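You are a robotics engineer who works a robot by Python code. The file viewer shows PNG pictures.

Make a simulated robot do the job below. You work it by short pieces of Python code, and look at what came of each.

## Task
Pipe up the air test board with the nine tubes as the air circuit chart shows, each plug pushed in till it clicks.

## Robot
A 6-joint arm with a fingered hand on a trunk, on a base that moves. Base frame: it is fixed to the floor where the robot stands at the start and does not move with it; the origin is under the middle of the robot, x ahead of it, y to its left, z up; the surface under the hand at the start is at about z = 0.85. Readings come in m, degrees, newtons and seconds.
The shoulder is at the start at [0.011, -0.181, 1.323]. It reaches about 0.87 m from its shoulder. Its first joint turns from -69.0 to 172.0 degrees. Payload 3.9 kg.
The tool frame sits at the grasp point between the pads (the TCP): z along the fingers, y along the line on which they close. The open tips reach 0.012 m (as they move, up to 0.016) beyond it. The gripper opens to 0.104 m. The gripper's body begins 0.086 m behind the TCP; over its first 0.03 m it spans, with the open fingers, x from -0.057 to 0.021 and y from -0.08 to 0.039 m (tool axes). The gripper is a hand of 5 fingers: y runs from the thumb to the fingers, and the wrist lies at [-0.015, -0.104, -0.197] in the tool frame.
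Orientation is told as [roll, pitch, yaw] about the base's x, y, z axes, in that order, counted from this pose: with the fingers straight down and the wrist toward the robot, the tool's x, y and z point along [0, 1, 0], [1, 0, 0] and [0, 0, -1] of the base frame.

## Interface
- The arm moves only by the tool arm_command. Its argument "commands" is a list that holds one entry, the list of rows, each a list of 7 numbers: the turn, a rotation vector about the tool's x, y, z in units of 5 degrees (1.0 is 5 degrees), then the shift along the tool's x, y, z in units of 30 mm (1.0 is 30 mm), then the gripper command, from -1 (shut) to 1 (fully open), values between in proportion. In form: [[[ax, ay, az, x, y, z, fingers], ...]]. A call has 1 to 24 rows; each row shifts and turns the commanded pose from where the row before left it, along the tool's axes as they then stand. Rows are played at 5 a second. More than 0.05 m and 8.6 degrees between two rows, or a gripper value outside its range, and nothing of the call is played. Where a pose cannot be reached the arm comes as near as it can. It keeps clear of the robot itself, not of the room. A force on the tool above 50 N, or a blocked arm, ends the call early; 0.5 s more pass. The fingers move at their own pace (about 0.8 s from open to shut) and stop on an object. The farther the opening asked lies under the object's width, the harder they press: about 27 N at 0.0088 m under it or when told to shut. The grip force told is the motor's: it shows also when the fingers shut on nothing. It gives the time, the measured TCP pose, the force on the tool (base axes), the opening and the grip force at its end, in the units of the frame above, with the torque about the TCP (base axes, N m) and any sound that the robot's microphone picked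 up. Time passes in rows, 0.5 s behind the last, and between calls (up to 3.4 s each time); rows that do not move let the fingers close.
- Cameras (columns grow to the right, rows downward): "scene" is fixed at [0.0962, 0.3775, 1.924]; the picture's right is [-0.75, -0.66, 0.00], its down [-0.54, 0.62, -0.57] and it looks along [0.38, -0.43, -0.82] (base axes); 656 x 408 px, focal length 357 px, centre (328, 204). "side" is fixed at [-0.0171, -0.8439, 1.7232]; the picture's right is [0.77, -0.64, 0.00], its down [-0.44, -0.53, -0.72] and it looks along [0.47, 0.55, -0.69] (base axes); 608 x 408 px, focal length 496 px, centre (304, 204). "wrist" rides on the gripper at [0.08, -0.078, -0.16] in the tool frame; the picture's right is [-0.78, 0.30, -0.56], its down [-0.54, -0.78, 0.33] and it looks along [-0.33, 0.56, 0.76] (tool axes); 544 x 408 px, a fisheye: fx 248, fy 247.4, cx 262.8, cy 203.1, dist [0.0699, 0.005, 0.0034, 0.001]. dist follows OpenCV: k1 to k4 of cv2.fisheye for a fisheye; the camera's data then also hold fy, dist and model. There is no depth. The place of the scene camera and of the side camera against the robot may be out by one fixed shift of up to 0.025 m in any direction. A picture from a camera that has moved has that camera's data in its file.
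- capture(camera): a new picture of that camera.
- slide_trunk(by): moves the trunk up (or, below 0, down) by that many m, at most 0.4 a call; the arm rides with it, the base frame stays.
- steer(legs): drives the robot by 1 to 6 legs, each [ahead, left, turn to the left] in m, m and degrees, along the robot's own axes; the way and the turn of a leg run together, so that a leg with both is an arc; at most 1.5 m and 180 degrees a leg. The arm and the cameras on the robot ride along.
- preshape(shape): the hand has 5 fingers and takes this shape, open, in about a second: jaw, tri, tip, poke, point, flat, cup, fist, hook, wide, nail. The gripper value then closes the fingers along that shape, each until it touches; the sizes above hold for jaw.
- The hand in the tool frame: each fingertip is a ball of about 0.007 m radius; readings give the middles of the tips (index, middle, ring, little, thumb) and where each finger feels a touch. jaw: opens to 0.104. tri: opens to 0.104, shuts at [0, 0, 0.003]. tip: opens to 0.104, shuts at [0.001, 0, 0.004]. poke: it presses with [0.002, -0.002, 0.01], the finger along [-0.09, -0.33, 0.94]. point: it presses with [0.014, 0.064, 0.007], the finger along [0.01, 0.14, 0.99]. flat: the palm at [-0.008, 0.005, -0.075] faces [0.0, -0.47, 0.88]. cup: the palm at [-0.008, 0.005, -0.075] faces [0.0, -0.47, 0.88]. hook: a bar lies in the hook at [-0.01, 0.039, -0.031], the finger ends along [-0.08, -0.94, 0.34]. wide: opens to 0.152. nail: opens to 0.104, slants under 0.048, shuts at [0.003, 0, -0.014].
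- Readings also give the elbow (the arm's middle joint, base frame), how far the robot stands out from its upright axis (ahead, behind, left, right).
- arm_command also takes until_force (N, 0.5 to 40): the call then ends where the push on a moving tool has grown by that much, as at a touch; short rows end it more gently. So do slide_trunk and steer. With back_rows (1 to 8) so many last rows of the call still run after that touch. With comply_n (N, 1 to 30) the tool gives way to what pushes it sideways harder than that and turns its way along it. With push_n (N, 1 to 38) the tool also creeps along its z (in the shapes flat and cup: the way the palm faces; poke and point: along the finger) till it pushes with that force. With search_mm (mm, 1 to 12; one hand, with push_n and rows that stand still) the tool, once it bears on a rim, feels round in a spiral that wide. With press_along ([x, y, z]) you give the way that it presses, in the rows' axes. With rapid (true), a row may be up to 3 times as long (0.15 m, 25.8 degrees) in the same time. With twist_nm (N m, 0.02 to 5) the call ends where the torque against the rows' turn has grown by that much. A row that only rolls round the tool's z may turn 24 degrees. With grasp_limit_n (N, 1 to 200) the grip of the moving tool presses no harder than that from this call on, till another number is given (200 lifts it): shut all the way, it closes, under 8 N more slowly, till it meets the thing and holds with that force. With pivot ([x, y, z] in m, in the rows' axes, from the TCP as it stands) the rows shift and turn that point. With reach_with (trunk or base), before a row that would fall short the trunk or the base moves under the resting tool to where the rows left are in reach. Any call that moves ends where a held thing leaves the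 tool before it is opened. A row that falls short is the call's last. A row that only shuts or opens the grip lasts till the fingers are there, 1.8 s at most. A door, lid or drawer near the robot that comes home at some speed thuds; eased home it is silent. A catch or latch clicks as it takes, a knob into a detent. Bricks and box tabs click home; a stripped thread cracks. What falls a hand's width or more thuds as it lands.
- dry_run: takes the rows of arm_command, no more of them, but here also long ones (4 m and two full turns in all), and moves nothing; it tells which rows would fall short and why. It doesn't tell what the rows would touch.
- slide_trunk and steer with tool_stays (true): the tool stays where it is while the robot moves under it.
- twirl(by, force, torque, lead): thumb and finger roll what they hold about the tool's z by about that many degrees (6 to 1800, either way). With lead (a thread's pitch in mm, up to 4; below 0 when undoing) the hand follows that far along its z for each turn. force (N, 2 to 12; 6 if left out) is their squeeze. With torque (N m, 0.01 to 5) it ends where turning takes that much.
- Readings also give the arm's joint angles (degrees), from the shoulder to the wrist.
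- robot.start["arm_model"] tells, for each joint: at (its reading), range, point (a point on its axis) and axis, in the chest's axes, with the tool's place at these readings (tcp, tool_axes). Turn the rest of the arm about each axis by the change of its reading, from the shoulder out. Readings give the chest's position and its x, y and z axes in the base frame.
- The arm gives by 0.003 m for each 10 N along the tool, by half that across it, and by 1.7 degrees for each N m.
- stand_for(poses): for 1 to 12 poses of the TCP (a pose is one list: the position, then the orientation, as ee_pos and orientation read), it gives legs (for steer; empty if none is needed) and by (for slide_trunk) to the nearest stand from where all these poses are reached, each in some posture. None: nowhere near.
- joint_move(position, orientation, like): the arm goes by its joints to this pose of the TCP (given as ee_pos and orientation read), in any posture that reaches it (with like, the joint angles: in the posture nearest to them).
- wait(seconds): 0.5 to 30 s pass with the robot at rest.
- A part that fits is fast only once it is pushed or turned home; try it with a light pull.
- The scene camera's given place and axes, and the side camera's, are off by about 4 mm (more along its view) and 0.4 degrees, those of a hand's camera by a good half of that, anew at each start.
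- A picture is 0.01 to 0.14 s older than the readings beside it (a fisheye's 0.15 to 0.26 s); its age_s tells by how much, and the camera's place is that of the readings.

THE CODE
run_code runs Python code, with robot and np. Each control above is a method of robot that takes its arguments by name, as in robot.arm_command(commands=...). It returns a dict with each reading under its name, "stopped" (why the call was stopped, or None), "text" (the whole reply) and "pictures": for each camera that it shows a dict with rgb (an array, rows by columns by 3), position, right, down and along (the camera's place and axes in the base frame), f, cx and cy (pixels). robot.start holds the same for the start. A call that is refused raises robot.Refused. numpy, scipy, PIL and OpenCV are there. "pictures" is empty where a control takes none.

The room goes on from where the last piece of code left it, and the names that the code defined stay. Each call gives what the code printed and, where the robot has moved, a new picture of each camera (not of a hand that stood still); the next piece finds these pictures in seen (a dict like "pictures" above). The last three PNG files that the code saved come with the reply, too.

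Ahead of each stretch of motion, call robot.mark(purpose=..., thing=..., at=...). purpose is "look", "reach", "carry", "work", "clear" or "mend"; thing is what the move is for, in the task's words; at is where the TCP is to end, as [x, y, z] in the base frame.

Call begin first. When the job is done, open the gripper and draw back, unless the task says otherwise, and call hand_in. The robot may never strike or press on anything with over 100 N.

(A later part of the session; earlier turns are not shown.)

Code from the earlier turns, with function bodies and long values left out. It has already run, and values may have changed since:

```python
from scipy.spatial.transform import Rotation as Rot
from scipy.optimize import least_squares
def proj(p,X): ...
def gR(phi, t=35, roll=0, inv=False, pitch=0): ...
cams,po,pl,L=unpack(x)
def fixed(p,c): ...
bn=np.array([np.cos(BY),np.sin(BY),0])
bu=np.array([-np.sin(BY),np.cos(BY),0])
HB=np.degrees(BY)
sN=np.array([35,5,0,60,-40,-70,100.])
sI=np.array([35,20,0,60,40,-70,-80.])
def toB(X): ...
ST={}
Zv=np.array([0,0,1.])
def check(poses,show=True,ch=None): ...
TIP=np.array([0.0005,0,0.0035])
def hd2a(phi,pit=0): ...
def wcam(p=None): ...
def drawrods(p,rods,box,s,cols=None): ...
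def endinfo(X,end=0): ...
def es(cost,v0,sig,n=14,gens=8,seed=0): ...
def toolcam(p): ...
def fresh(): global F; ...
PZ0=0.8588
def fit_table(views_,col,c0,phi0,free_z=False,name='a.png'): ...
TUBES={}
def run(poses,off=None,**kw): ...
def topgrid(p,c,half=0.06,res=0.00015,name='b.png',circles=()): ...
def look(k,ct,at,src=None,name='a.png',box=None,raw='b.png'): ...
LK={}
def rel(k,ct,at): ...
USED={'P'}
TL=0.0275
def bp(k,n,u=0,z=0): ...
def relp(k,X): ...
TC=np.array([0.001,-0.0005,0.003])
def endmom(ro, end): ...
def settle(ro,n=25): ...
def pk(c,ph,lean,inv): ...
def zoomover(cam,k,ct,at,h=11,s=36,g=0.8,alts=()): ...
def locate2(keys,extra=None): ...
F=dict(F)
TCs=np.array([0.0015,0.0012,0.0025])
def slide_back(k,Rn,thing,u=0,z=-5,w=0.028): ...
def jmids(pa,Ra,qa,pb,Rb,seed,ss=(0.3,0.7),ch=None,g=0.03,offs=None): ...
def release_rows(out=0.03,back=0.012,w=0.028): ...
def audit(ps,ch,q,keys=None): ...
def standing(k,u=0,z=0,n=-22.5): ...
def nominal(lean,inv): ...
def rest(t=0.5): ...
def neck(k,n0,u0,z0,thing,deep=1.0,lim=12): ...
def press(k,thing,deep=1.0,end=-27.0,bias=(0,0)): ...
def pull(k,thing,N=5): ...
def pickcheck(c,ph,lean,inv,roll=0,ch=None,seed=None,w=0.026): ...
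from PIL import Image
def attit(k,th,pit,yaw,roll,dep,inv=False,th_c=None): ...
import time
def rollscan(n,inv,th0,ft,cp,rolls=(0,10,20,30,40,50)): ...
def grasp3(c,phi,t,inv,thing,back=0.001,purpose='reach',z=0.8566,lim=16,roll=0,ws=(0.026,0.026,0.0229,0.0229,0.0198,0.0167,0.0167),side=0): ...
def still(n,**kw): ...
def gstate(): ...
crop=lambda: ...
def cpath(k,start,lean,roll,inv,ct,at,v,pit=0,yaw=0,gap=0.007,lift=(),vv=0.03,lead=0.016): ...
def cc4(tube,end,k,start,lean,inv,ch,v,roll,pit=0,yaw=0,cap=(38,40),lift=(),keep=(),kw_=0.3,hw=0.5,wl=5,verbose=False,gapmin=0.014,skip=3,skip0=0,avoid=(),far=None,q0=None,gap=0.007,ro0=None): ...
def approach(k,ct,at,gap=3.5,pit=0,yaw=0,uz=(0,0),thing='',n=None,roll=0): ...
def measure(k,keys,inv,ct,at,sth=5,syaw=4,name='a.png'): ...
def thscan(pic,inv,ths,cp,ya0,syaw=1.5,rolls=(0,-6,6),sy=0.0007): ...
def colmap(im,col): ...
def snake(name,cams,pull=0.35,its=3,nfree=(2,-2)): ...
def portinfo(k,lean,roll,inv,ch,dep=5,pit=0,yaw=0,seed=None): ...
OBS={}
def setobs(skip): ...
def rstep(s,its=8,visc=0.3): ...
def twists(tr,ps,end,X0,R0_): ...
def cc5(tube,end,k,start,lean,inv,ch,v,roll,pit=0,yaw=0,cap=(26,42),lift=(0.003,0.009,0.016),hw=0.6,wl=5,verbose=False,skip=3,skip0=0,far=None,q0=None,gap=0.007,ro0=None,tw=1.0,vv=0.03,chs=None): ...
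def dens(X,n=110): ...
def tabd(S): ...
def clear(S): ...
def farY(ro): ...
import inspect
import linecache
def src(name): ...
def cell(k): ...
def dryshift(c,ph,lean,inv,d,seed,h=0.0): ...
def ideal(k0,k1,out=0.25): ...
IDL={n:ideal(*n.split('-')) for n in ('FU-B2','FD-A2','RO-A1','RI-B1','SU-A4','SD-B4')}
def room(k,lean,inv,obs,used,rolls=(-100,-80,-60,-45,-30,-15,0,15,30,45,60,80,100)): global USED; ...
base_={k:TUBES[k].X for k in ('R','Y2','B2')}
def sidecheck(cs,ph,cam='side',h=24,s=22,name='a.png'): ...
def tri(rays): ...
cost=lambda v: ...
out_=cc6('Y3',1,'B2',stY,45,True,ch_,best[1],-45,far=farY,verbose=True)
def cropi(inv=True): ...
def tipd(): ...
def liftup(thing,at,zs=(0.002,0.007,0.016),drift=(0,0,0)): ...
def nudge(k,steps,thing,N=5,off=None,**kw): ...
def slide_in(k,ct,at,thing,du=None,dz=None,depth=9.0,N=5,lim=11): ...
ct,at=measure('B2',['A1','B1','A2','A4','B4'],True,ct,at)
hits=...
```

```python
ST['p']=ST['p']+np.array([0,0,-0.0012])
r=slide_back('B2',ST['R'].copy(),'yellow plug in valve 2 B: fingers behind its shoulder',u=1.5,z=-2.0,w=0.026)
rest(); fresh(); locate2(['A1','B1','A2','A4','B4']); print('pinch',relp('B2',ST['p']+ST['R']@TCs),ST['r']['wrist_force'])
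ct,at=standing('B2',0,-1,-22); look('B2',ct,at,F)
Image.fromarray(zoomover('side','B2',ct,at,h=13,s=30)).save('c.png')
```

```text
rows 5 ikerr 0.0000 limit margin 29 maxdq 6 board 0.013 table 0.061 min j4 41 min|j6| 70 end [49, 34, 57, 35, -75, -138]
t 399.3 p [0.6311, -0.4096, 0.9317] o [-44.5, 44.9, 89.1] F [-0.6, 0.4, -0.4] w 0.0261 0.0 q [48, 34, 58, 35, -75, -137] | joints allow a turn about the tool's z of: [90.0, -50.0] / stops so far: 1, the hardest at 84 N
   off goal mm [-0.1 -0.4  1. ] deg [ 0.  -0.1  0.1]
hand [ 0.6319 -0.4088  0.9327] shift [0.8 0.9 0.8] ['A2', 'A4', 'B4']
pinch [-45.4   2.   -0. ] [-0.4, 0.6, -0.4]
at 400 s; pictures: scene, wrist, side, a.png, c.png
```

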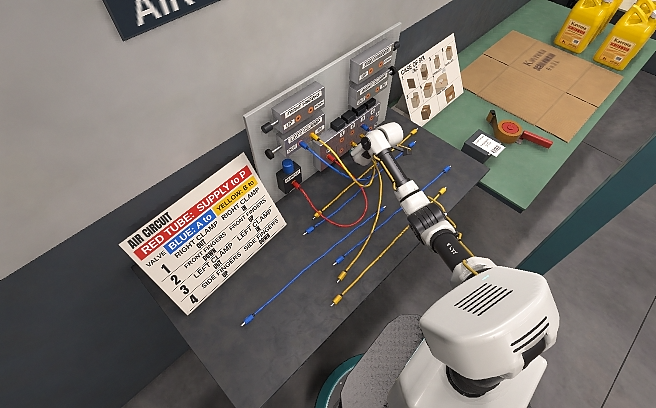

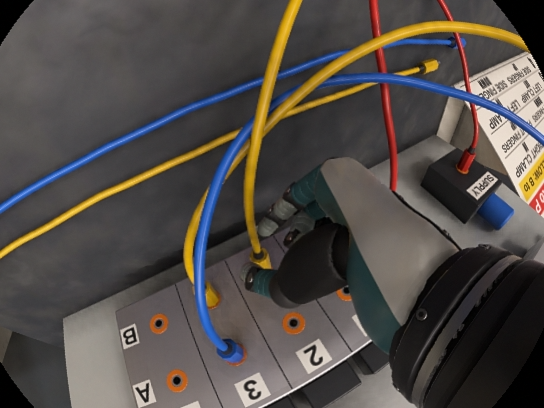

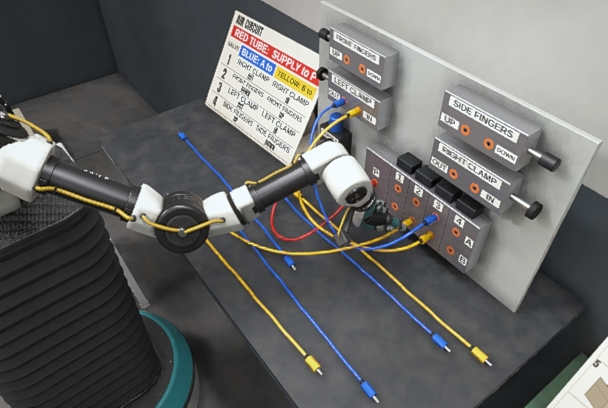

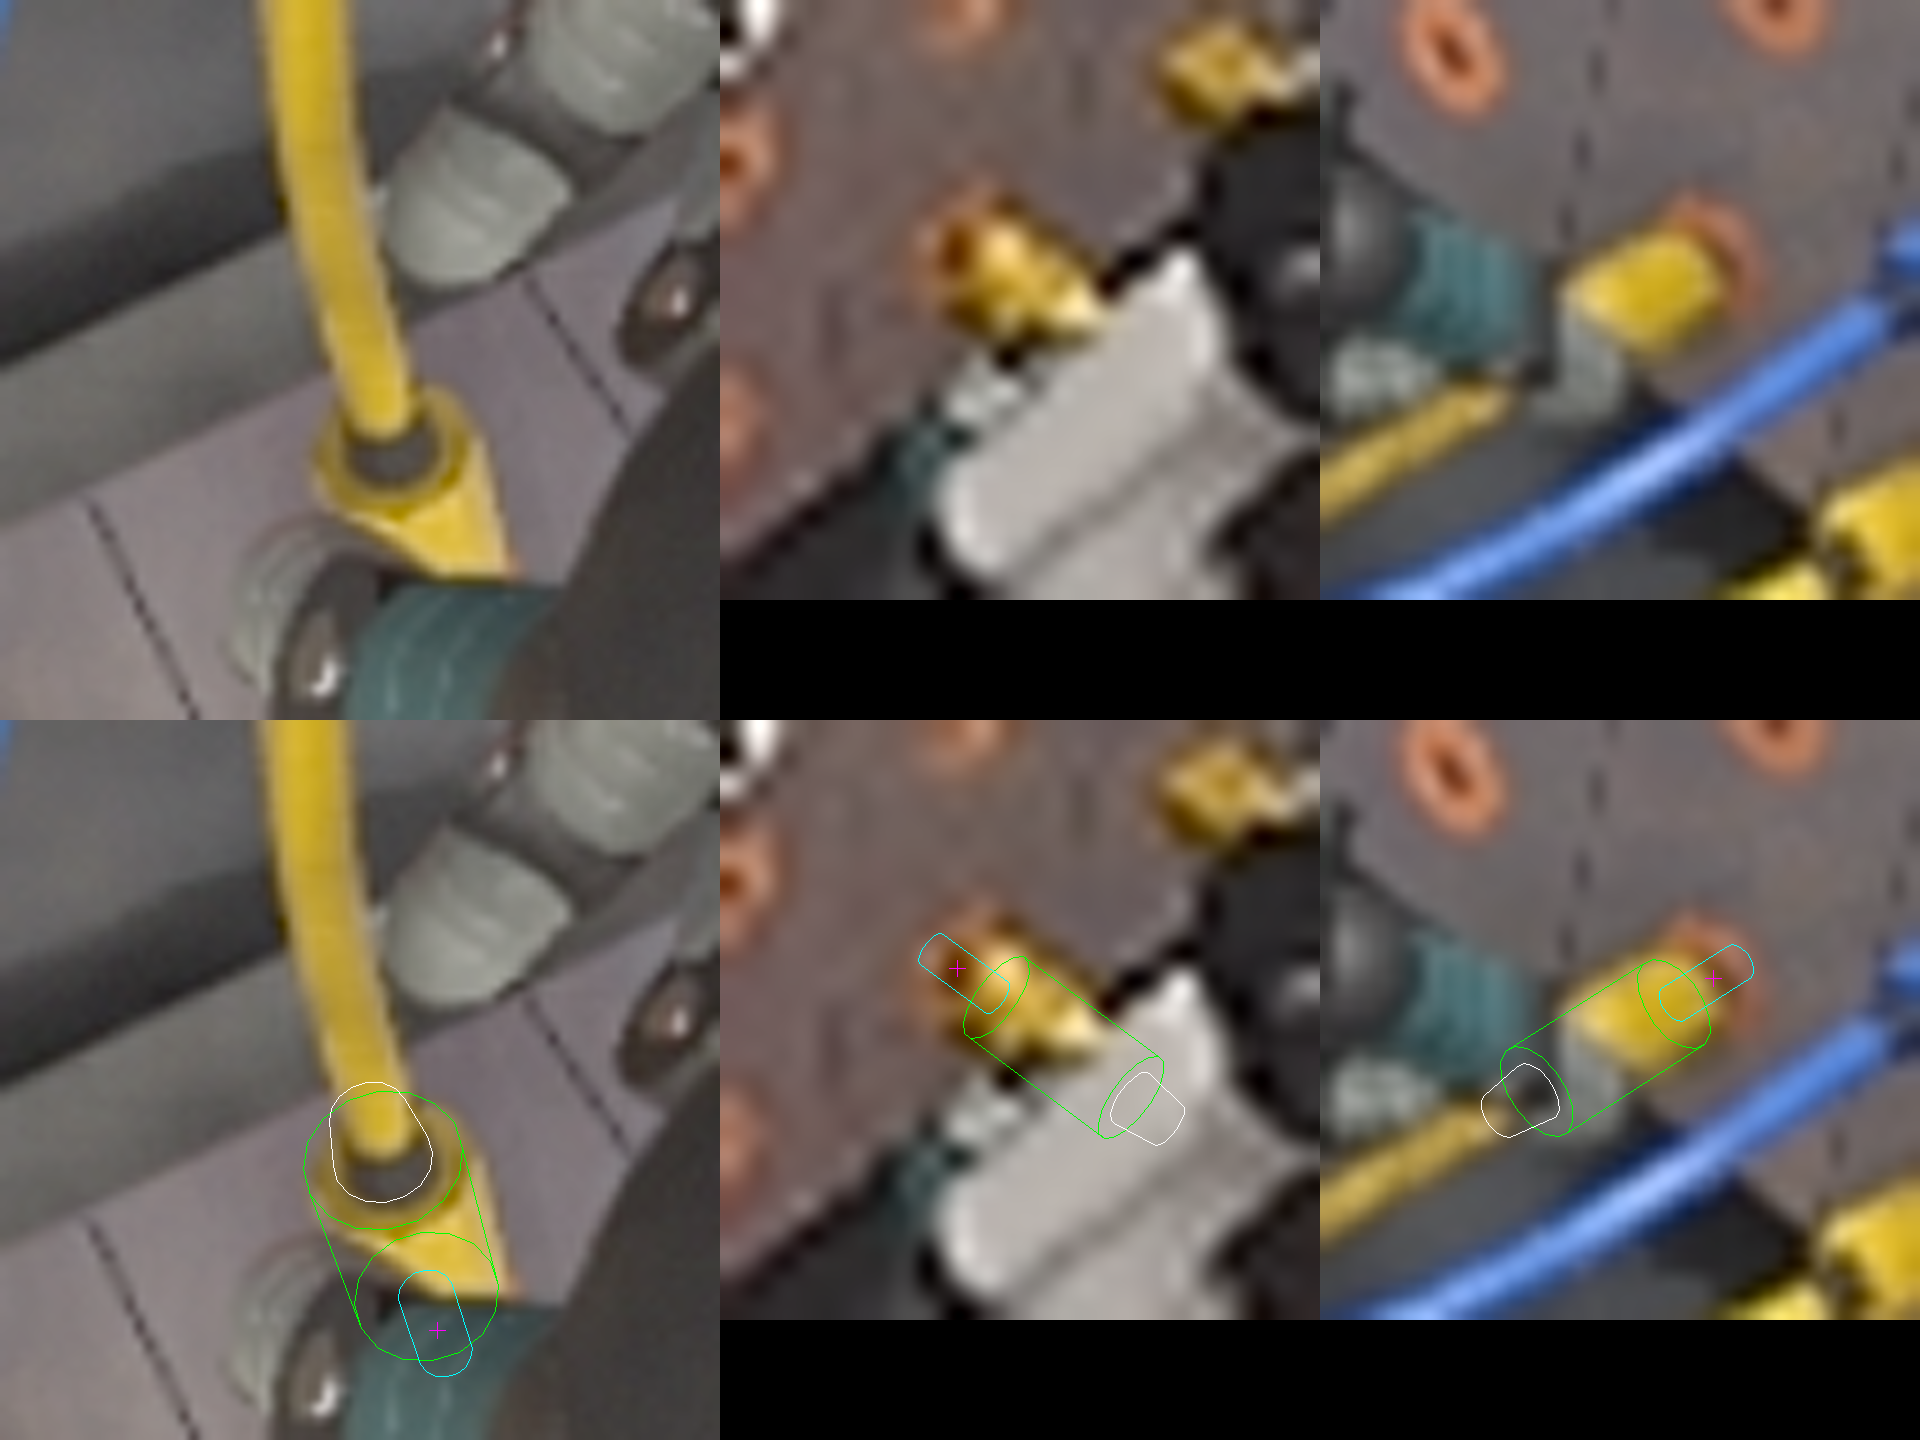

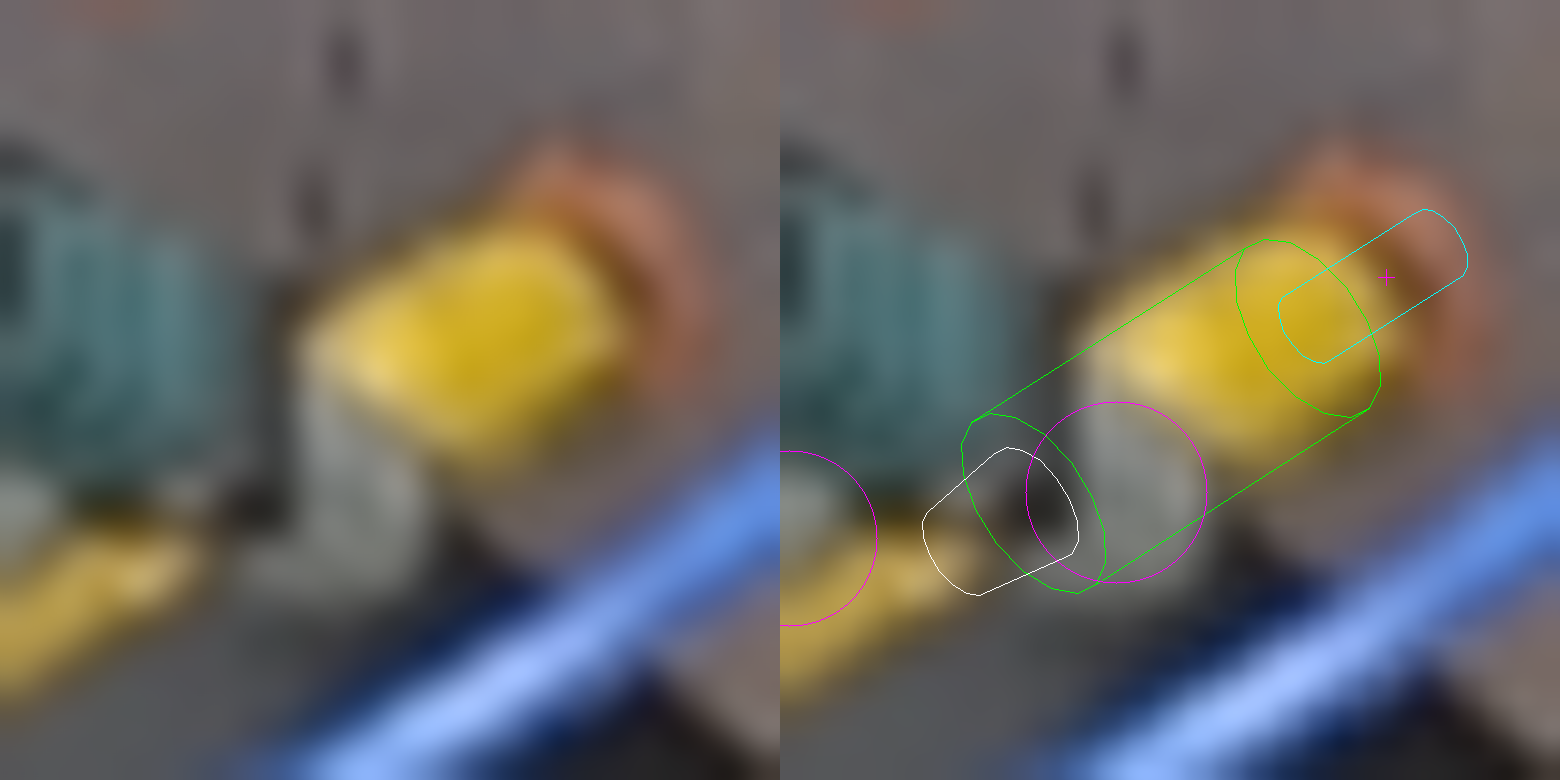

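```python
def rear(k,px,n=-35.2):
    x0,y0,s,_=LK['wrist']; uv=np.array([x0+px[0]/s,y0+px[1]/s]); tc=toolcam(F['wrist'])
    v=least_squares(lambda v:proj(tc,ST['R'].T@(bp(k,n,*v)-ST['p']))[0]-uv,[0,0]).x; print('rear u,z',v.round(1)); return v
def seat2(k,n0,u0,z0,thing,lim=11,out=0.03,back=0.012,w=0.026,**kw):
    r=neck(k,n0,u0,z0,thing+' home',lim=lim)
    if not r or r['stopped']: return False
    if not (13.5<tipd()<21.5): print('odd pinch'); return False
    r=press(k,thing+' home',**kw)
    if not (r and 'snap' in r['text']): return False
    USED.add(k); r=pull(k,thing,N=2.6); Fp=np.array(r['wrist_force'])@bn
    rel_,off=release_rows(out,back,w=w); robot.mark(purpose='clear',thing=thing,at=rel_[-1][0].tolist()); o=check(rel_,False)
    run(rel_,off=off); return True
u0,z0=rear('B2',(395,452))
# release path, checked beforehand from the pose at the end of the push
pE=bp('B2',-37)-ST['R']@TCs; keep=(ST['p'].copy(),); ST['p']=pE; rl,_=release_rows(0.03,0.012,w=0.026); ST['p']=keep[0]; audit(rl,ST['ch'],ST['q'])
```

```text
rear u,z [ 0.5 -0.2]
rows 4 err 0.0000 margin 33 maxdq 6 board 0.030 table 0.063 plugs 0.041 j2 33 j4 52 end [46, 34, 65, 35, -79, -133] {}
at 400 s; pictures: none, as the robot has not moved
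```

```python
ok=seat2('B2',-35.2,u0,z0,'yellow plug in valve 2 B',bias=(0.4,0.6)); print(ok,USED)
if ok:
    rest(); fresh(); locate2(['A1','B1','A2','A4','B4']); look('B2',*standing('B2',0,0,-14.2),F)
```

```text
rows 3 ikerr 0.0000 limit margin 34 maxdq 2 board 0.037 table 0.062 min j4 56 min|j6| 74 end [49, 34, 56, 35, -74, -138]
t 400.9 p [0.6321, -0.4113, 0.9316] o [-44.5, 44.9, 89.2] F [-0.1, -0.2, -0.4] w 0.0073 0.1 q [48, 34, 58, 35, -75, -137] | joints allow a turn about the tool's z of: [90.0, -50.0] / stops so far: 1, the hardest at 84 N
   off goal mm [-1.5 -0.4 -0. ] deg [ 0.  -0.   0.2]
tips [0.0008, 0.0097, 0.0032] [0.0001, -0.0117, 0.003] pinch [-42.3  -1.4   0.7] touch None
rows 8 ikerr 0.0000 limit margin 31 maxdq 2 board 0.020 table 0.062 min j4 47 min|j6| 72 end [55, 32, 47, 33, -72, -141]
t 402.9 p [0.6395, -0.4116, 0.9324] o [-43.8, 44.9, 89.4] F [-16.3, 1.4, 0.1] w 0.0001 10.7 q [53, 32, 51, 33, -73, -140] | touch: [[-0.0002, 0.0025, 0.0038], -, -, -, [-0.0003, -0.0033, 0.0038]] / joints allow a turn about the tool's z of: [100.0, -50.0] / heard: snap / stops so far: 1, the hardest at 84 N
   off goal mm [-10.6  -0.4   0.8] deg [ 0.   0.5 -0.1]
[0.0026, 0.0079, 0.0054] [0.0009, -0.0099, 0.0031] pinch [-36.4  -2.9   0.3]
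t 404.1 p [0.6371, -0.4098, 0.9322] o [-44.6, 44.9, 89.1] F [3.3, -1.4, 0.0] w 0.0001 10.4 q [49, 33, 56, 34, -75, -138] | touch: [[-0.0002, 0.0029, 0.0061], -, -, -, [-0.0007, -0.0047, 0.0053]] / joints allow a turn about the tool's z of: [90.0, -50.0] / stops so far: 1, the hardest at 84 N
   off goal mm [10.5  0.9 -0.2] deg [-0.  -0.6  0.3]
pull N 3.4 [-38.5  -1.6  -0.1]
t 405.4 p [0.6238, -0.3906, 0.9529] o [-44.6, 44.9, 89.1] F [0.4, -0.3, 0.6] w 0.0272 0.0 q [45, 34, 67, 35, -80, -132] | joints allow a turn about the tool's z of: [90.0, -50.0] / stops so far: 1, the hardest at 84 N
   off goal mm [-2.6 -1.9 -1.3] deg [0. 0. 0.]
True {'P', 'B3', 'LI', 'B2', 'A3', 'LO', 'S'}
hand [ 0.6254 -0.3898  0.9535] shift [0.4 1.3 1. ] ['B1', 'A2', 'A4', 'B4']
at 406 s; pictures: scene, wrist, side, a.png
```

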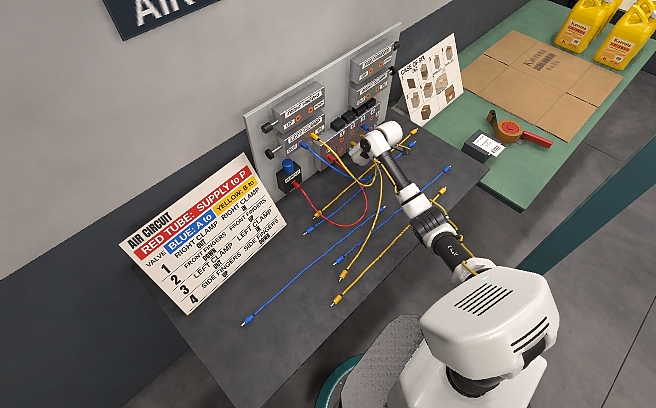

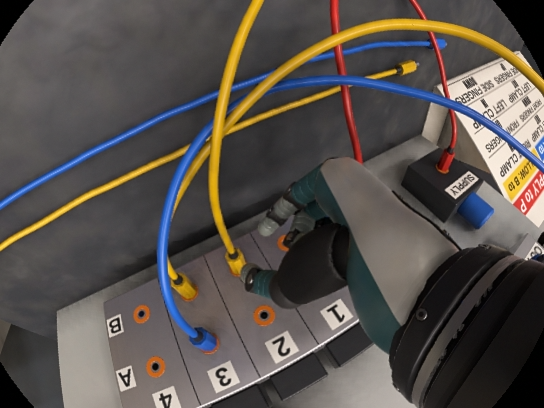

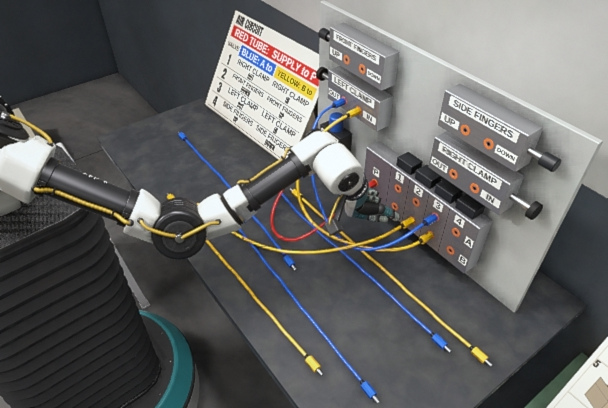

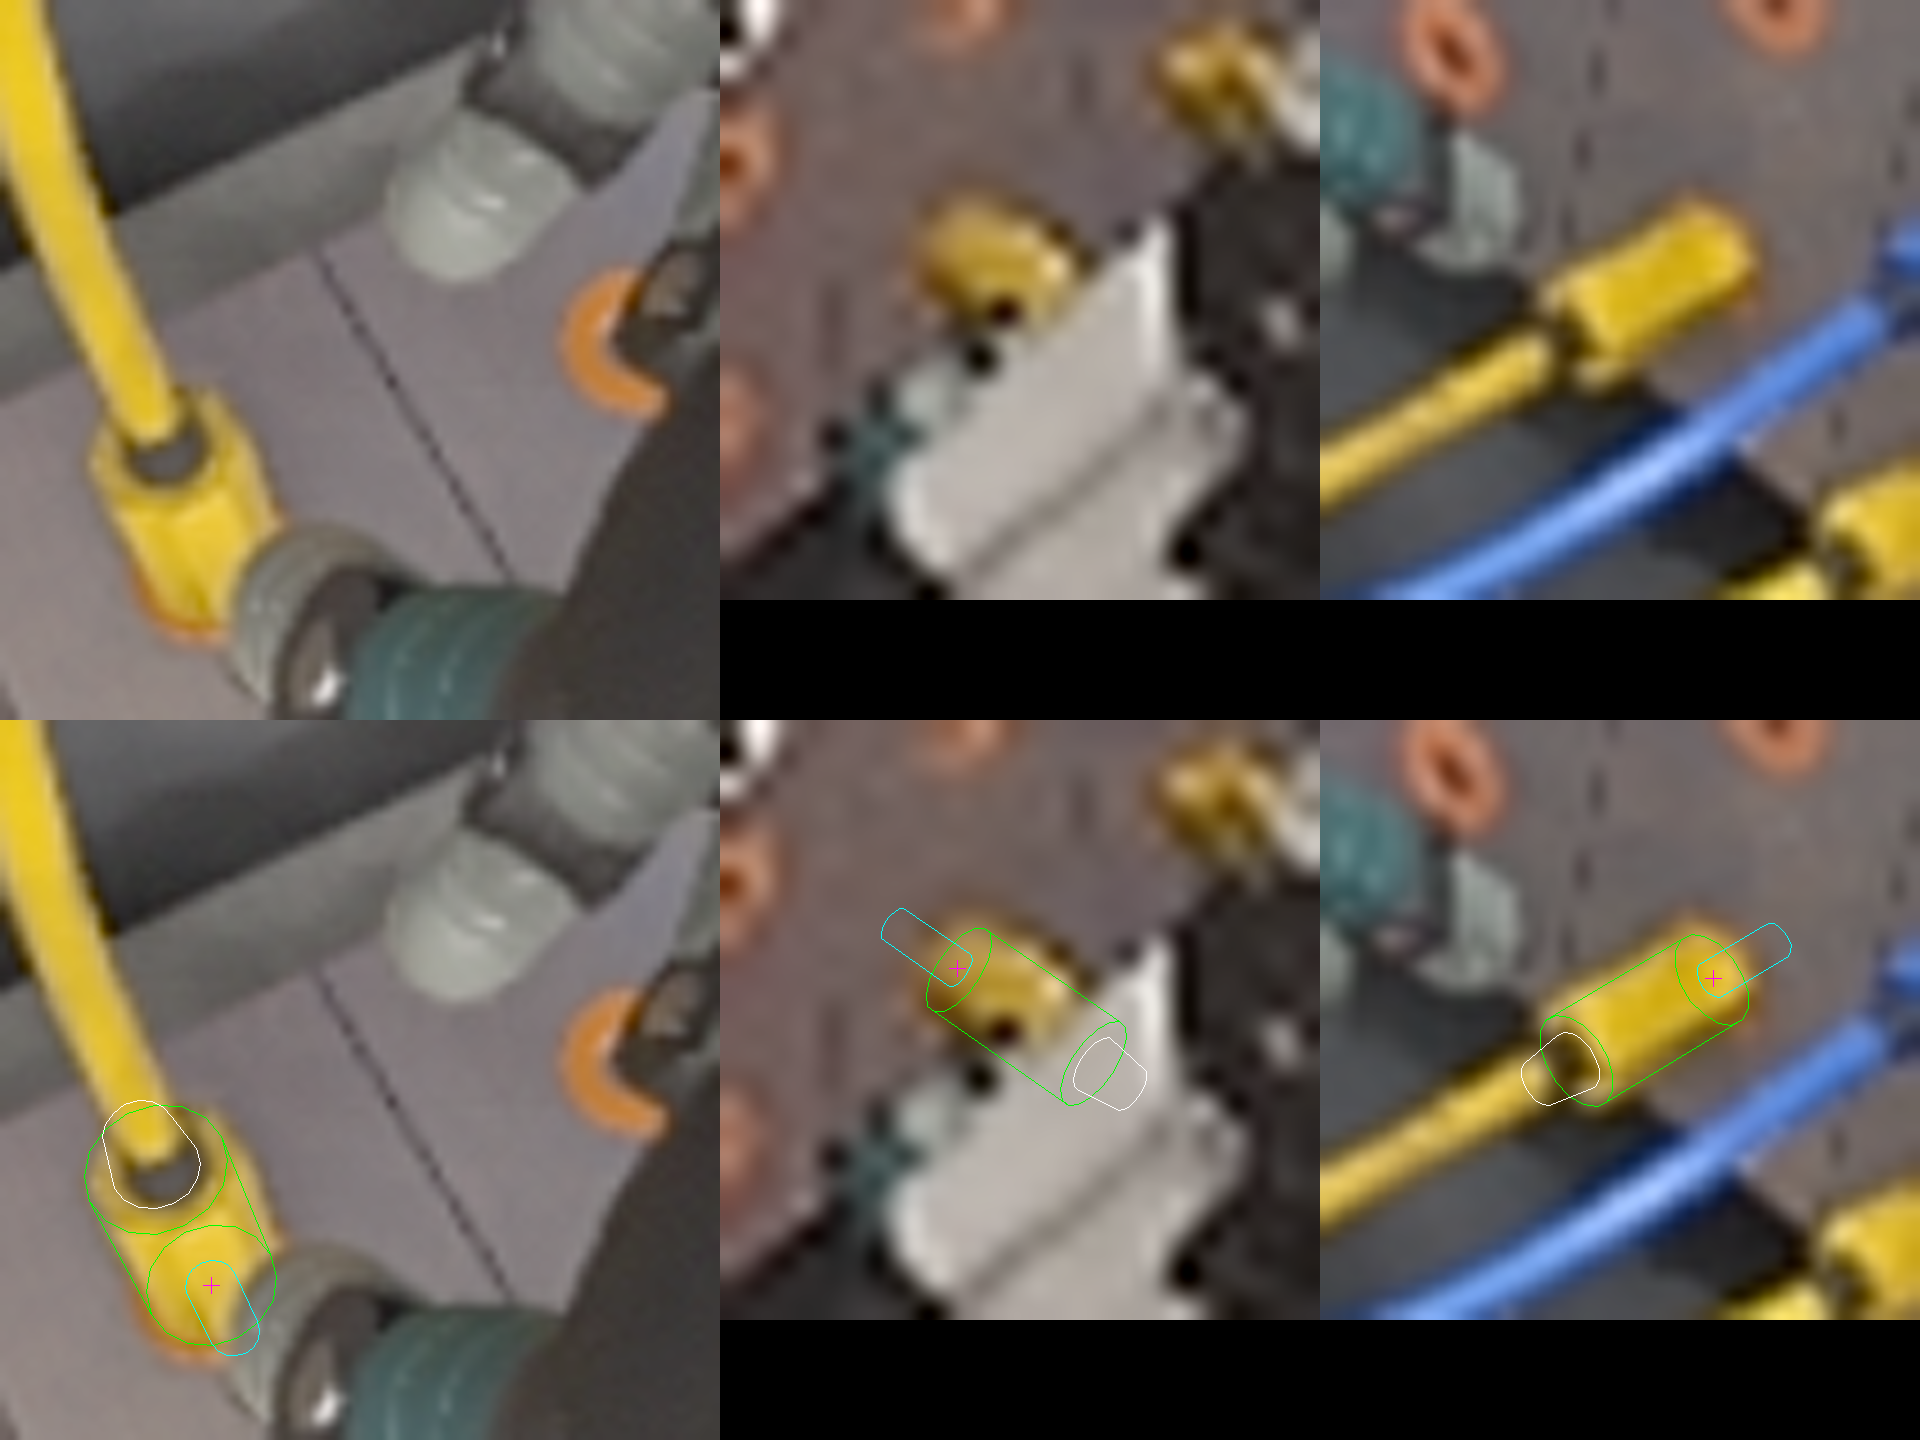

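```python
sc_=fixed(F['scene'],'scene'); sd_=fixed(F['side'],'side')
setobs('Y3'); ro=out_[1].copy(); ro.hold(1,bp('B2',-13.9),bn); settle(ro,8); print(endinfo(ro.X,0))
topgrid(sc_,np.array([0.38,0.0,PZ0]),half=0.1,res=0.00025,name='a.png')
cL,phL=fit_table([sc_],'y',(0.378,0.01),90,name='b.png')
```

```text
[ 0.3759  0.0042  0.8581 97.2932]
plug [ 0.3733 -0.0072  0.8588] heading 96.9 [ -4.7 -17.2   6.9]
at 406 s; pictures: a.png, b.png
```

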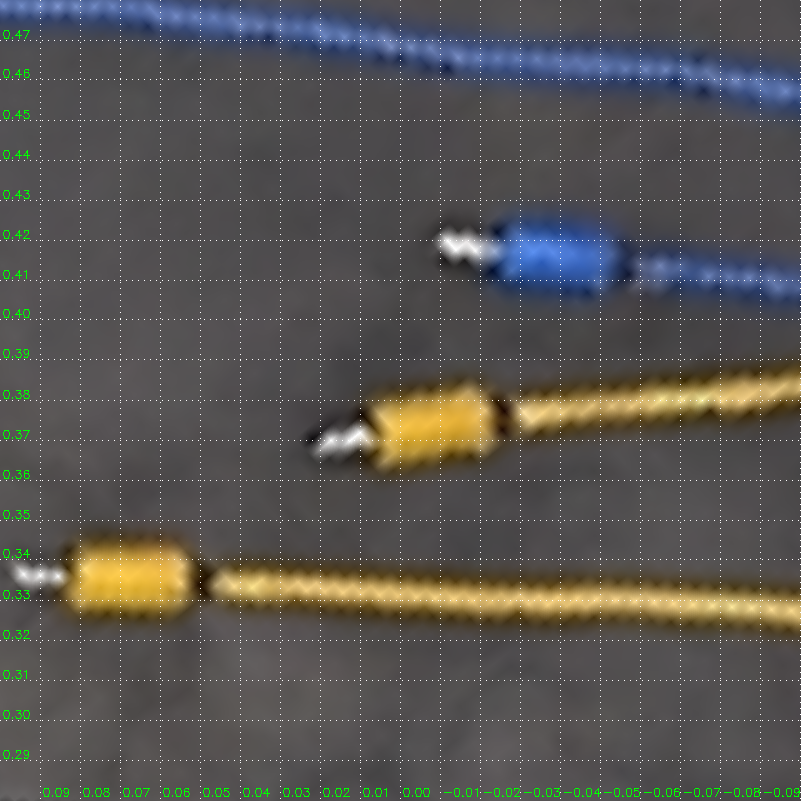

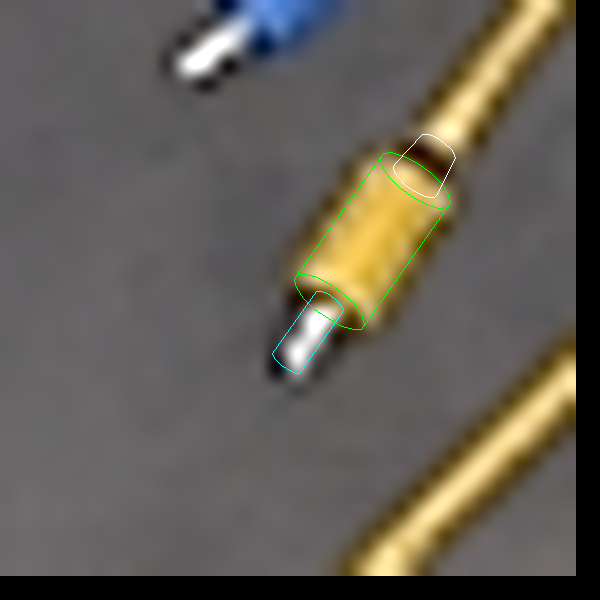

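```python
def setfree(ro,end,c,ph,n=10):
    fx=dict(ro.fix); ro.hold(end,np.array([c[0],c[1],PZ0]),hd2a(ph)); settle(ro,n); ro.fix=fx; return ro
cams=[sc_,sd_,wcam(F['wrist'])]
TUBES['Y3']=setfree(ro,0,cL,phL)
for nm in ('B2','Y2'): TUBES[nm].X=snake(nm,cams[1:],pull=0.5)
setobs('Y3'); settle(TUBES['Y3'],3)
rods=[TUBES[k].X for k in ('Y3','Y2','B2','R')]
a_=drawrods(sd_,rods,(200,80,470,280),4); b_=drawrods(cams[2],rods,(0,0,544,408),2)
Image.fromarray(a_).save('a.png'); Image.fromarray(b_).save('b.png')
OBS.clear()
for k,nm in (('FU','FU-B2'),('FD','FD-A2')):
  for pit,yaw in ((0,0),(10,0),(20,0),(30,0),(20,5),(20,10)):
    r_=IDL[nm].copy(); a=hd2a(HB+yaw,pit); r_.hold(0,po[k]-bn*0.004-a*TL,a); settle(r_,15); print(k,pit,yaw,(endmom(r_,0)*1000).round())
```

```text
B2 max shift 20 mm
Y2 max shift 16 mm
FU 0 0 [ -3. -44.  12.]
FU 10 0 [ -4. -37.   9.]
FU 20 0 [ -4. -30.   6.]
FU 30 0 [ -4. -24.   4.]
FU 20 5 [ -1. -29.   3.]
FU 20 10 [  3. -28.   1.]
FD 0 0 [ -2. -34.  -0.]
FD 10 0 [ -1. -29.  -2.]
FD 20 0 [  0. -24.  -4.]
FD 30 0 [  2. -19.  -6.]
FD 20 5 [  3. -23.  -7.]
FD 20 10 [  6. -22.  -9.]
at 406 s; pictures: a.png, b.png
```

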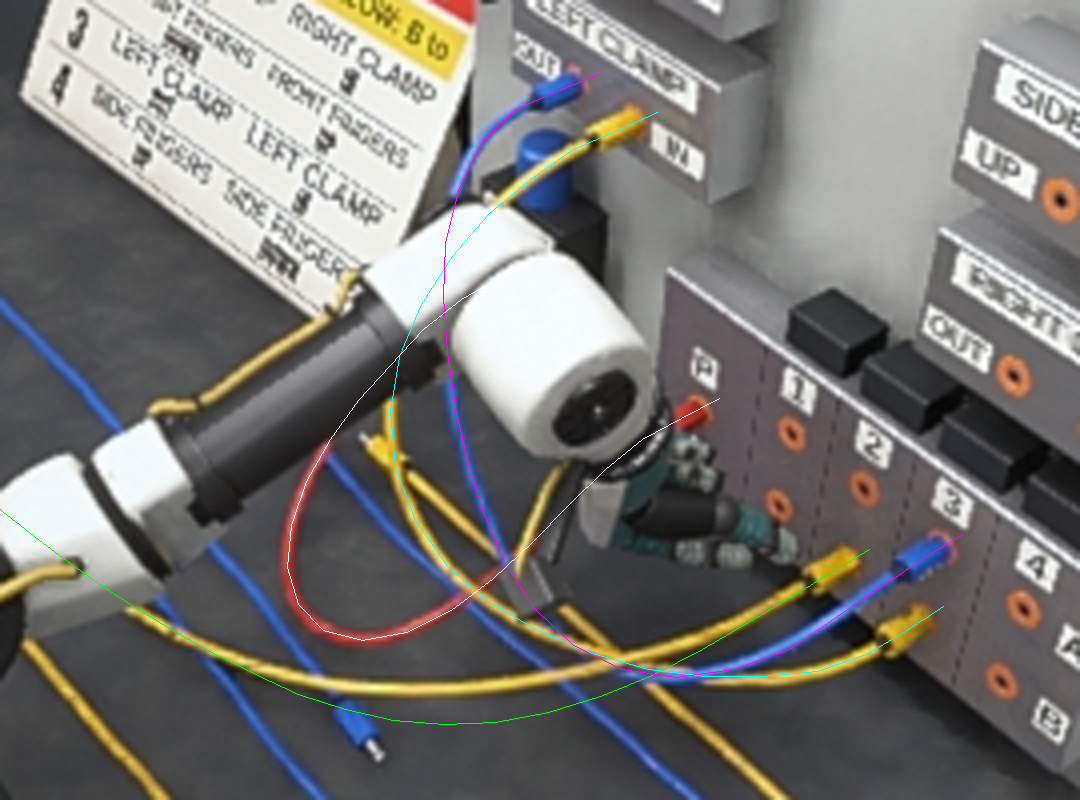

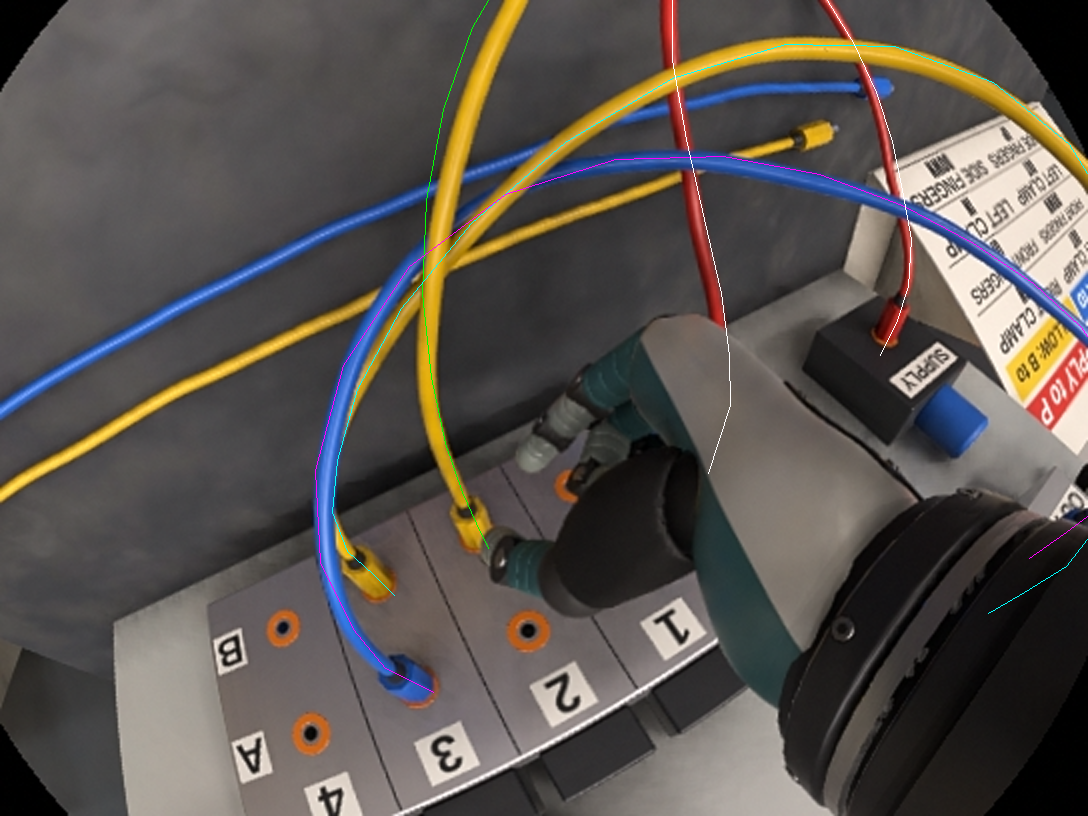

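```python
TUBES['Y3'].X=snake('Y3',[cams[1],cams[0]],pull=0.3); TUBES['Y3'].mem=[]
Yd=dens(TUBES['Y3'].X)
for nm in ('Y2','B2'):
    Z=dens(TUBES[nm].X); D=np.linalg.norm(Yd[:,None,:2]-Z[None,:,:2],axis=2); i,j=np.unravel_index(D.argmin(),D.shape); print(nm,Yd[i].round(3),Z[j].round(3))
ch_=ST['ch'].copy(); sdF=np.array([68,31,0,70,67,-103,141.])
for lean in (30,36):
  for pit,yaw in ((0,0),(20,0),(20,6)):
    print('lean',lean,'pit',pit,'yaw',yaw)
    for ro_ in (70,80,90,100): print('  ',portinfo('FU',lean,ro_,False,ch_,dep=5,pit=pit,yaw=yaw,seed=sdF))
pickcheck(cL,phL,36,False); pickcheck(cL,phL,30,False)
```

```text
Y3 max shift 30 mm
Y2 [ 0.517 -0.375  0.922] [ 0.515 -0.373  0.938]
B2 [ 0.513 -0.372  0.92 ] [ 0.513 -0.369  0.938]
lean 30 pit 0 yaw 0
     70:b21 p65 {} q[77, 23, 63, 43, -114, 124] m1
     80:b21 p58 {} q[75, 27, 63, 56, -110, 129] m4
     90:b21 p52 {} q[72, 30, 62, 67, -106, 133] m9
    100:b22 p44 {} q[69, 33, 61, 78, -101, 136] m14
lean 30 pit 20 yaw 0
     70:b15 p50 {} q[60, 29, 84, 53, -95, 124] m19
     80:b15 p44 {} q[59, 33, 80, 65, -91, 124] m24
     90:b15 p33 {} q[58, 35, 75, 76, -87, 123] m28
    100:b13 p23 {} q[58, 36, 69, 87, -84, 120] m30
lean 30 pit 20 yaw 6
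     70:b13 p48 {} q[63, 30, 78, 57, -97, 116] m18
     80:b14 p43 {} q[63, 33, 72, 68, -94, 116] m21
     90:b11 p32 {} q[64, 34, 65, 78, -92, 114] m23
    100:b10 p22 {} q[66, 35, 57, 87, -92, 112] m23
lean 36 pit 0 yaw 0
     70:b22 p65 {} q[72, 24, 72, 43, -112, 131] m3
     80:b22 p58 {} q[70, 27, 72, 55, -108, 137] m7
     90:b23 p53 {} q[67, 31, 71, 66, -102, 142] m12
    100:b23 p47 {} q[64, 34, 71, 77, -96, 145] m18
lean 36 pit 20 yaw 0
     70:b16 p49 {} q[56, 30, 90, 50, -91, 130] m23
     80:b17 p43 {} q[54, 33, 87, 63, -86, 131] m29
     90:b16 p34 {} q[53, 36, 83, 74, -81, 131] m33
    100:b15 p23 {} q[53, 37, 78, 85, -78, 128] m37
lean 36 pit 20 yaw 6
     70:b14 p47 {} q[58, 31, 84, 56, -92, 123] m23
     80:b15 p41 {} q[58, 34, 80, 68, -88, 124] m26
     90:b15 p32 {} q[58, 36, 74, 78, -86, 123] m29
    100:b14 p22 {} q[59, 36, 68, 88, -85, 120] m30
(0.373,-0.007) hd 96 lean 36 roll 0 err 0.000 [-12, 28, 131, 50, -66, 25] board 210 table 8 plugs 247 {'B4': 6, 'Y3': 3}
(0.373,-0.007) hd 96 lean 30 roll 0 err 0.000 [-10, 22, 133, 42, -74, 22] board 213 table 11 plugs 247 {'Y3': 9}
at 406 s; pictures: none, as the robot has not moved
```

```python
for nm in ('Y2','B2'): TUBES[nm].X=base_[nm].copy()
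setobs('Y3'); ro=out_[1].copy(); ro.hold(1,bp('B2',-13.9),bn); settle(ro,8); TUBES['Y3']=setfree(ro,0,cL,phL); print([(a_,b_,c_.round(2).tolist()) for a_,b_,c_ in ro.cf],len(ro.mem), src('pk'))
leanF=34; stF=pk(cL[:2],phL,leanF,False)
v0=[0.385,0.0,0.95,80,10,25, 0.43,-0.06,1.10,40,50,35, 0.56,-0.15,1.19,8,80,28]
t_=time.time(); out2=cc6('Y3',0,'FU',stF,leanF,False,ch_,v0,82,pit=20,yaw=4,verbose=True); print(time.time()-t_)
```

```text
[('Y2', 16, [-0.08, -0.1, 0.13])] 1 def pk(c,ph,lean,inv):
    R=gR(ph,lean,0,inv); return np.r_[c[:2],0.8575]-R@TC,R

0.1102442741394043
at 406 s; pictures: none, as the robot has not moved
```

```python
print(out2)
def hrp(R,lean,inv):
    _,a_=nominal(lean,inv); a=R@a_; hd=np.degrees(np.arctan2(a[1],a[0])); pit=np.degrees(np.arcsin(a[2])); R0_=gR(hd,lean,0,inv,pitch=pit)
    return hd,np.degrees(Rot.from_matrix(R@R0_.T).as_rotvec()@a),pit
def seedv(k,start,lean,inv,ch,roll,pit,yaw,seed,ss=(0.2,0.5,0.8),q0=None):
    pf,Rf=attit(k,lean,pit,yaw,roll,-23,inv); m=jmids(start[0],start[1],(sI if inv else sN) if q0 is None else q0,pf,Rf,seed,ss=ss,ch=ch)
    v=np.ravel([np.r_[p,hrp(R,lean,inv)] for p,R,g in m]); print(v.round(3).tolist()); return v
v0=seedv('FU',stF,leanF,False,ch_,82,20,4,np.array([58,34,0,80,68,-88,124.]))
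out2=cc6('Y3',0,'FU',stF,leanF,False,ch_,v0,82,pit=20,yaw=4,verbose=True)
```

```text
81.26164757017817
[0.443, -0.027, 0.896, 81.633, 10.441, 11.328, 0.542, -0.068, 0.985, 53.037, 32.361, 23.599, 0.617, -0.124, 1.108, 19.918, 61.718, 25.94]
cost 15.66 len 0.49 pen 0.00 hook 0.00 (up 0.002 hard 0.20) hand 11.50
 pivot [8, 11, 14, 13, 12, 13, 14, 16, 17, 18, 19, 20, 18, 17, 14, 11, 8, 4, -1, -3, -3] 
 other [-2, -1, -1, 1, 3, 3, 3, 1, -1, -5, -8, -11, -13, -15, -16, -19, -21, -22, -23, -26, -27] far end [ 0.664 -0.414  0.93  -3.693]
 twist [0, 0, -1, 2, 6, 10, 13, 17, 18, 18, 18, 16, 13, 9, 4, -1, -7, -14, -21, -23, -23]
 hand-tube [87, 70, 58, 50, 46, 49, 39, 27, 14, 1, -4, -6, -13, -6, 8, 25, 37, 39] 
 plug-tube [148, 129, 113, 99, 89, 83, 83, 86, 94, 92, 72, 53, 37, 32, 42, 59, 72, 76] 
 tip [234, 236, 239, 227, 210, 194, 180, 167, 156, 141, 125, 116, 112, 92, 68, 48, 38, 36, 26, 15, 4] 
 own tube [23, 23, 23, 23, 24, 24, 24, 25, 25, 24, 22, 21, 19, 18, 16, 13, 12, 12] [('Y2', 9, [-0.01, -0.04, 0.03])]
rows 21 err 0.0000 margin 10 maxdq 7 board 0.026 table 0.013 plugs 0.022 j2 27 j4 83 end [56, 36, 83, 71, -88, 126] {'Y2': (-5, 14), 'B2': (-12, 15), 'B4': (10, 0)}
at 406 s; pictures: a.png
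```

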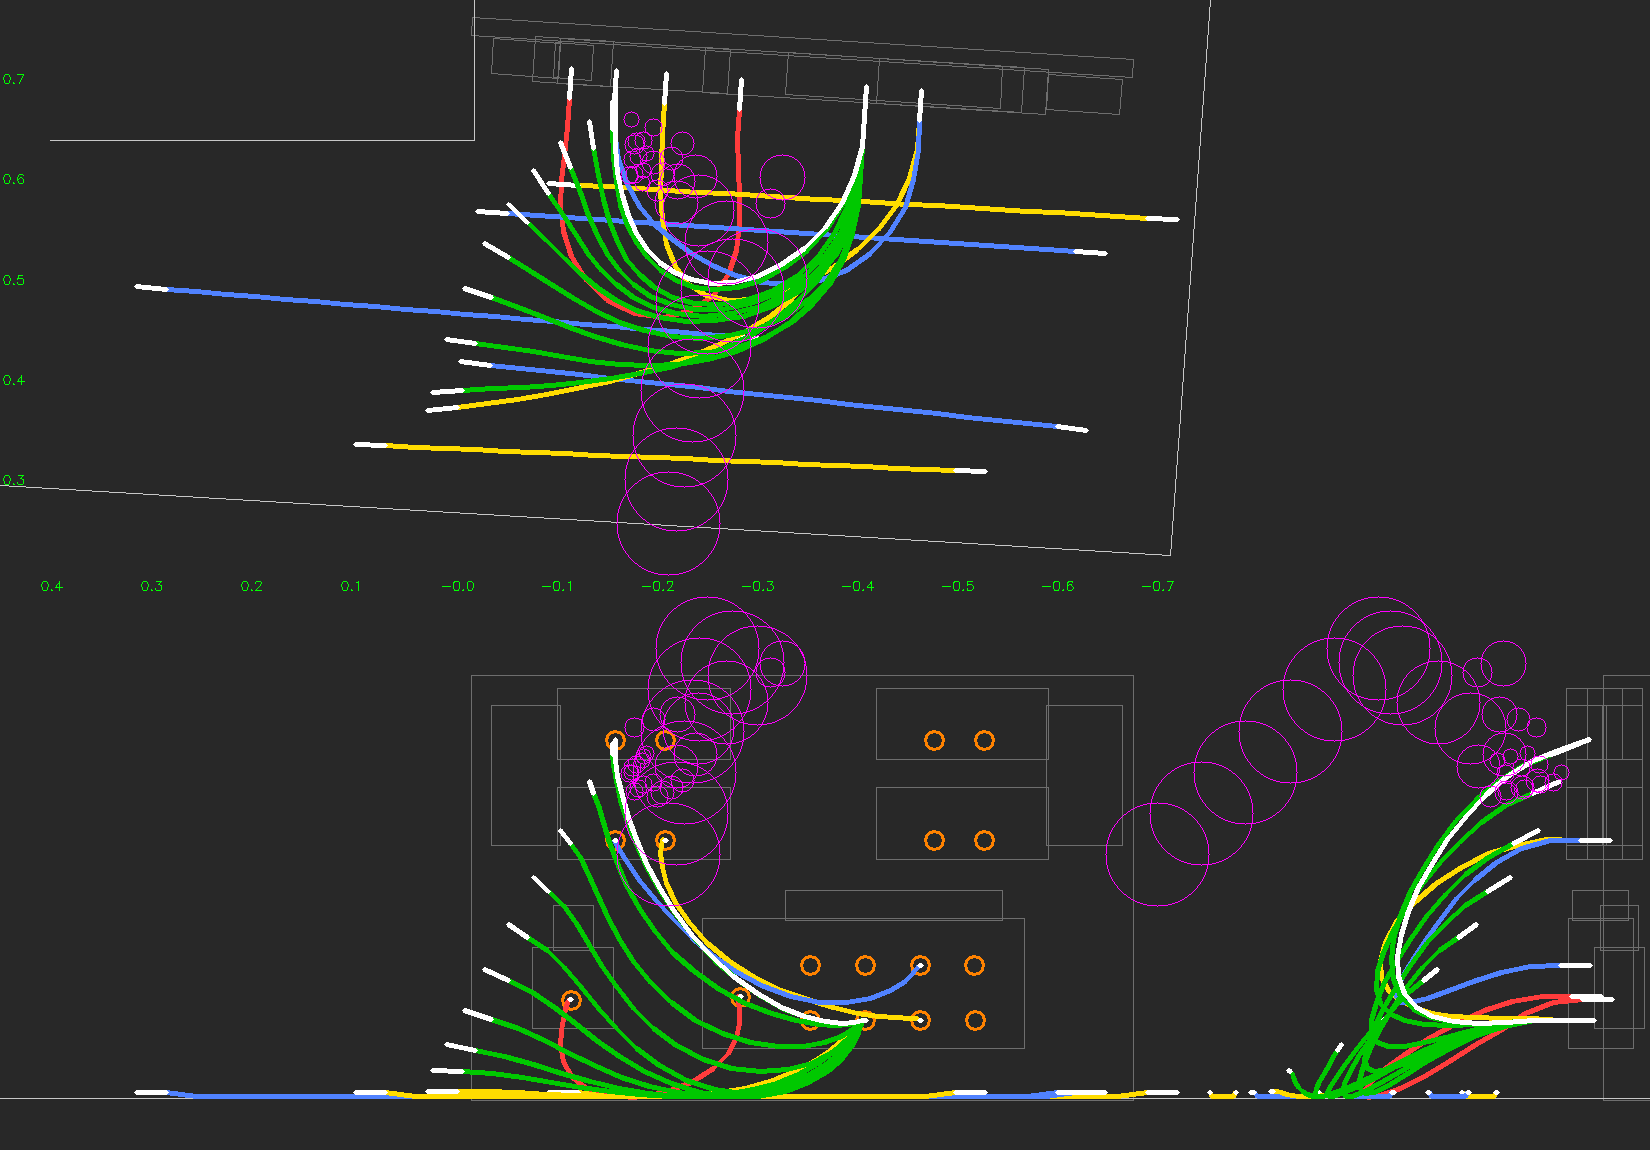

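```python
s6=inspect.getsource(cc5).replace("ta=(big[:,2]-big[:,3]).min()-TZ","ta=tabd(big).min()").replace("def cc5","def cc6").replace("chs=None)","extra=None)").replace("    if verbose:\n        print('cost","    if extra: cst+=extra(tr,verbose)\n    if verbose:\n        print('cost")
exec(s6)
def keepoff(P_,d0=0.016,w=0.3,skip=0):
    P_=np.array(P_)
    def f(tr,verbose=False):
        d=np.array([np.linalg.norm(dens(X)[:,None]-P_[None],axis=2).min() for X in tr])
        if verbose: print(' keepoff',(d*1000).round().astype(int).tolist())
        return w*((np.maximum(0,d0-d[skip:])/0.008)**2).sum()
    return f
b3=np.array([[0.433,-0.283,PZ0],[0.432,-0.3,PZ0],[0.434,-0.268,PZ0]])
cost=lambda v: cc6('Y3',0,'FU',stF,leanF,False,ch_,v,82,pit=20,yaw=4,extra=keepoff(b3))
v0=[0.41,-0.01,0.94,82,12,22, 0.50,-0.06,1.07,50,38,34, 0.59,-0.13,1.165,18,68,30]
print(cost(v0)); t_=time.time(); best=es(cost,v0,[0.02,0.02,0.02,8,8,6]*3,n=12,gens=12); print(best[0],best[1].round(3).tolist(),time.time()-t_)
vFU=best[1].copy(); out2=cc6('Y3',0,'FU',stF,leanF,False,ch_,vFU,82,pit=20,yaw=4,extra=keepoff(b3),verbose=True)
```

```text
7.774837868090091
6.1824262257145115 [0.419, 0.035, 0.917, 95.571, 3.966, 17.031, 0.493, -0.074, 1.055, 43.823, 45.417, 27.96, 0.597, -0.123, 1.142, 21.633, 72.708, 30.433] 50.91779160499573
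 keepoff [2, 2, 3, 14, 25, 32, 33, 33, 29, 24, 23, 27, 35, 44, 56, 67, 79, 93, 106, 115, 120]
cost 6.18 len 0.50 pen 0.00 hook 0.00 (up 0.000 hard 0.21) hand 0.01
 pivot [8, 11, 14, 14, 12, 13, 13, 14, 14, 14, 14, 13, 13, 12, 10, 9, 7, 4, 2, 0, 0] 
 other [-2, -1, -1, -1, -1, -4, -6, -9, -13, -15, -17, -18, -20, -20, -21, -22, -23, -26, -28, -30, -30] far end [ 0.664 -0.414  0.93  -3.697]
 twist [0, 0, -1, 0, 1, 3, 5, 6, 5, 3, 1, -1, -2, -3, -2, -3, -6, -11, -17, -21, -21]
 hand-tube [97, 94, 91, 91, 94, 92, 81, 67, 51, 37, 21, 10, 9, 10, 16, 29, 38, 39] 
 plug-tube [163, 162, 158, 154, 150, 148, 148, 152, 133, 111, 92, 75, 62, 54, 57, 66, 74, 76] 
 tip [234, 236, 239, 233, 226, 221, 218, 217, 215, 206, 196, 181, 153, 126, 102, 81, 66, 53, 32, 16, 4] 
 own tube [23, 23, 23, 22, 23, 22, 21, 20, 20, 19, 19, 18, 17, 16, 15, 13, 12, 12] []
rows 21 err 0.0000 margin 10 maxdq 9 board 0.026 table 0.013 plugs 0.036 j2 27 j4 83 end [56, 36, 83, 71, -88, 126] {'Y2': (9, 16), 'B2': (9, 15), 'B4': (10, 0)}
at 406 s; pictures: a.png
```

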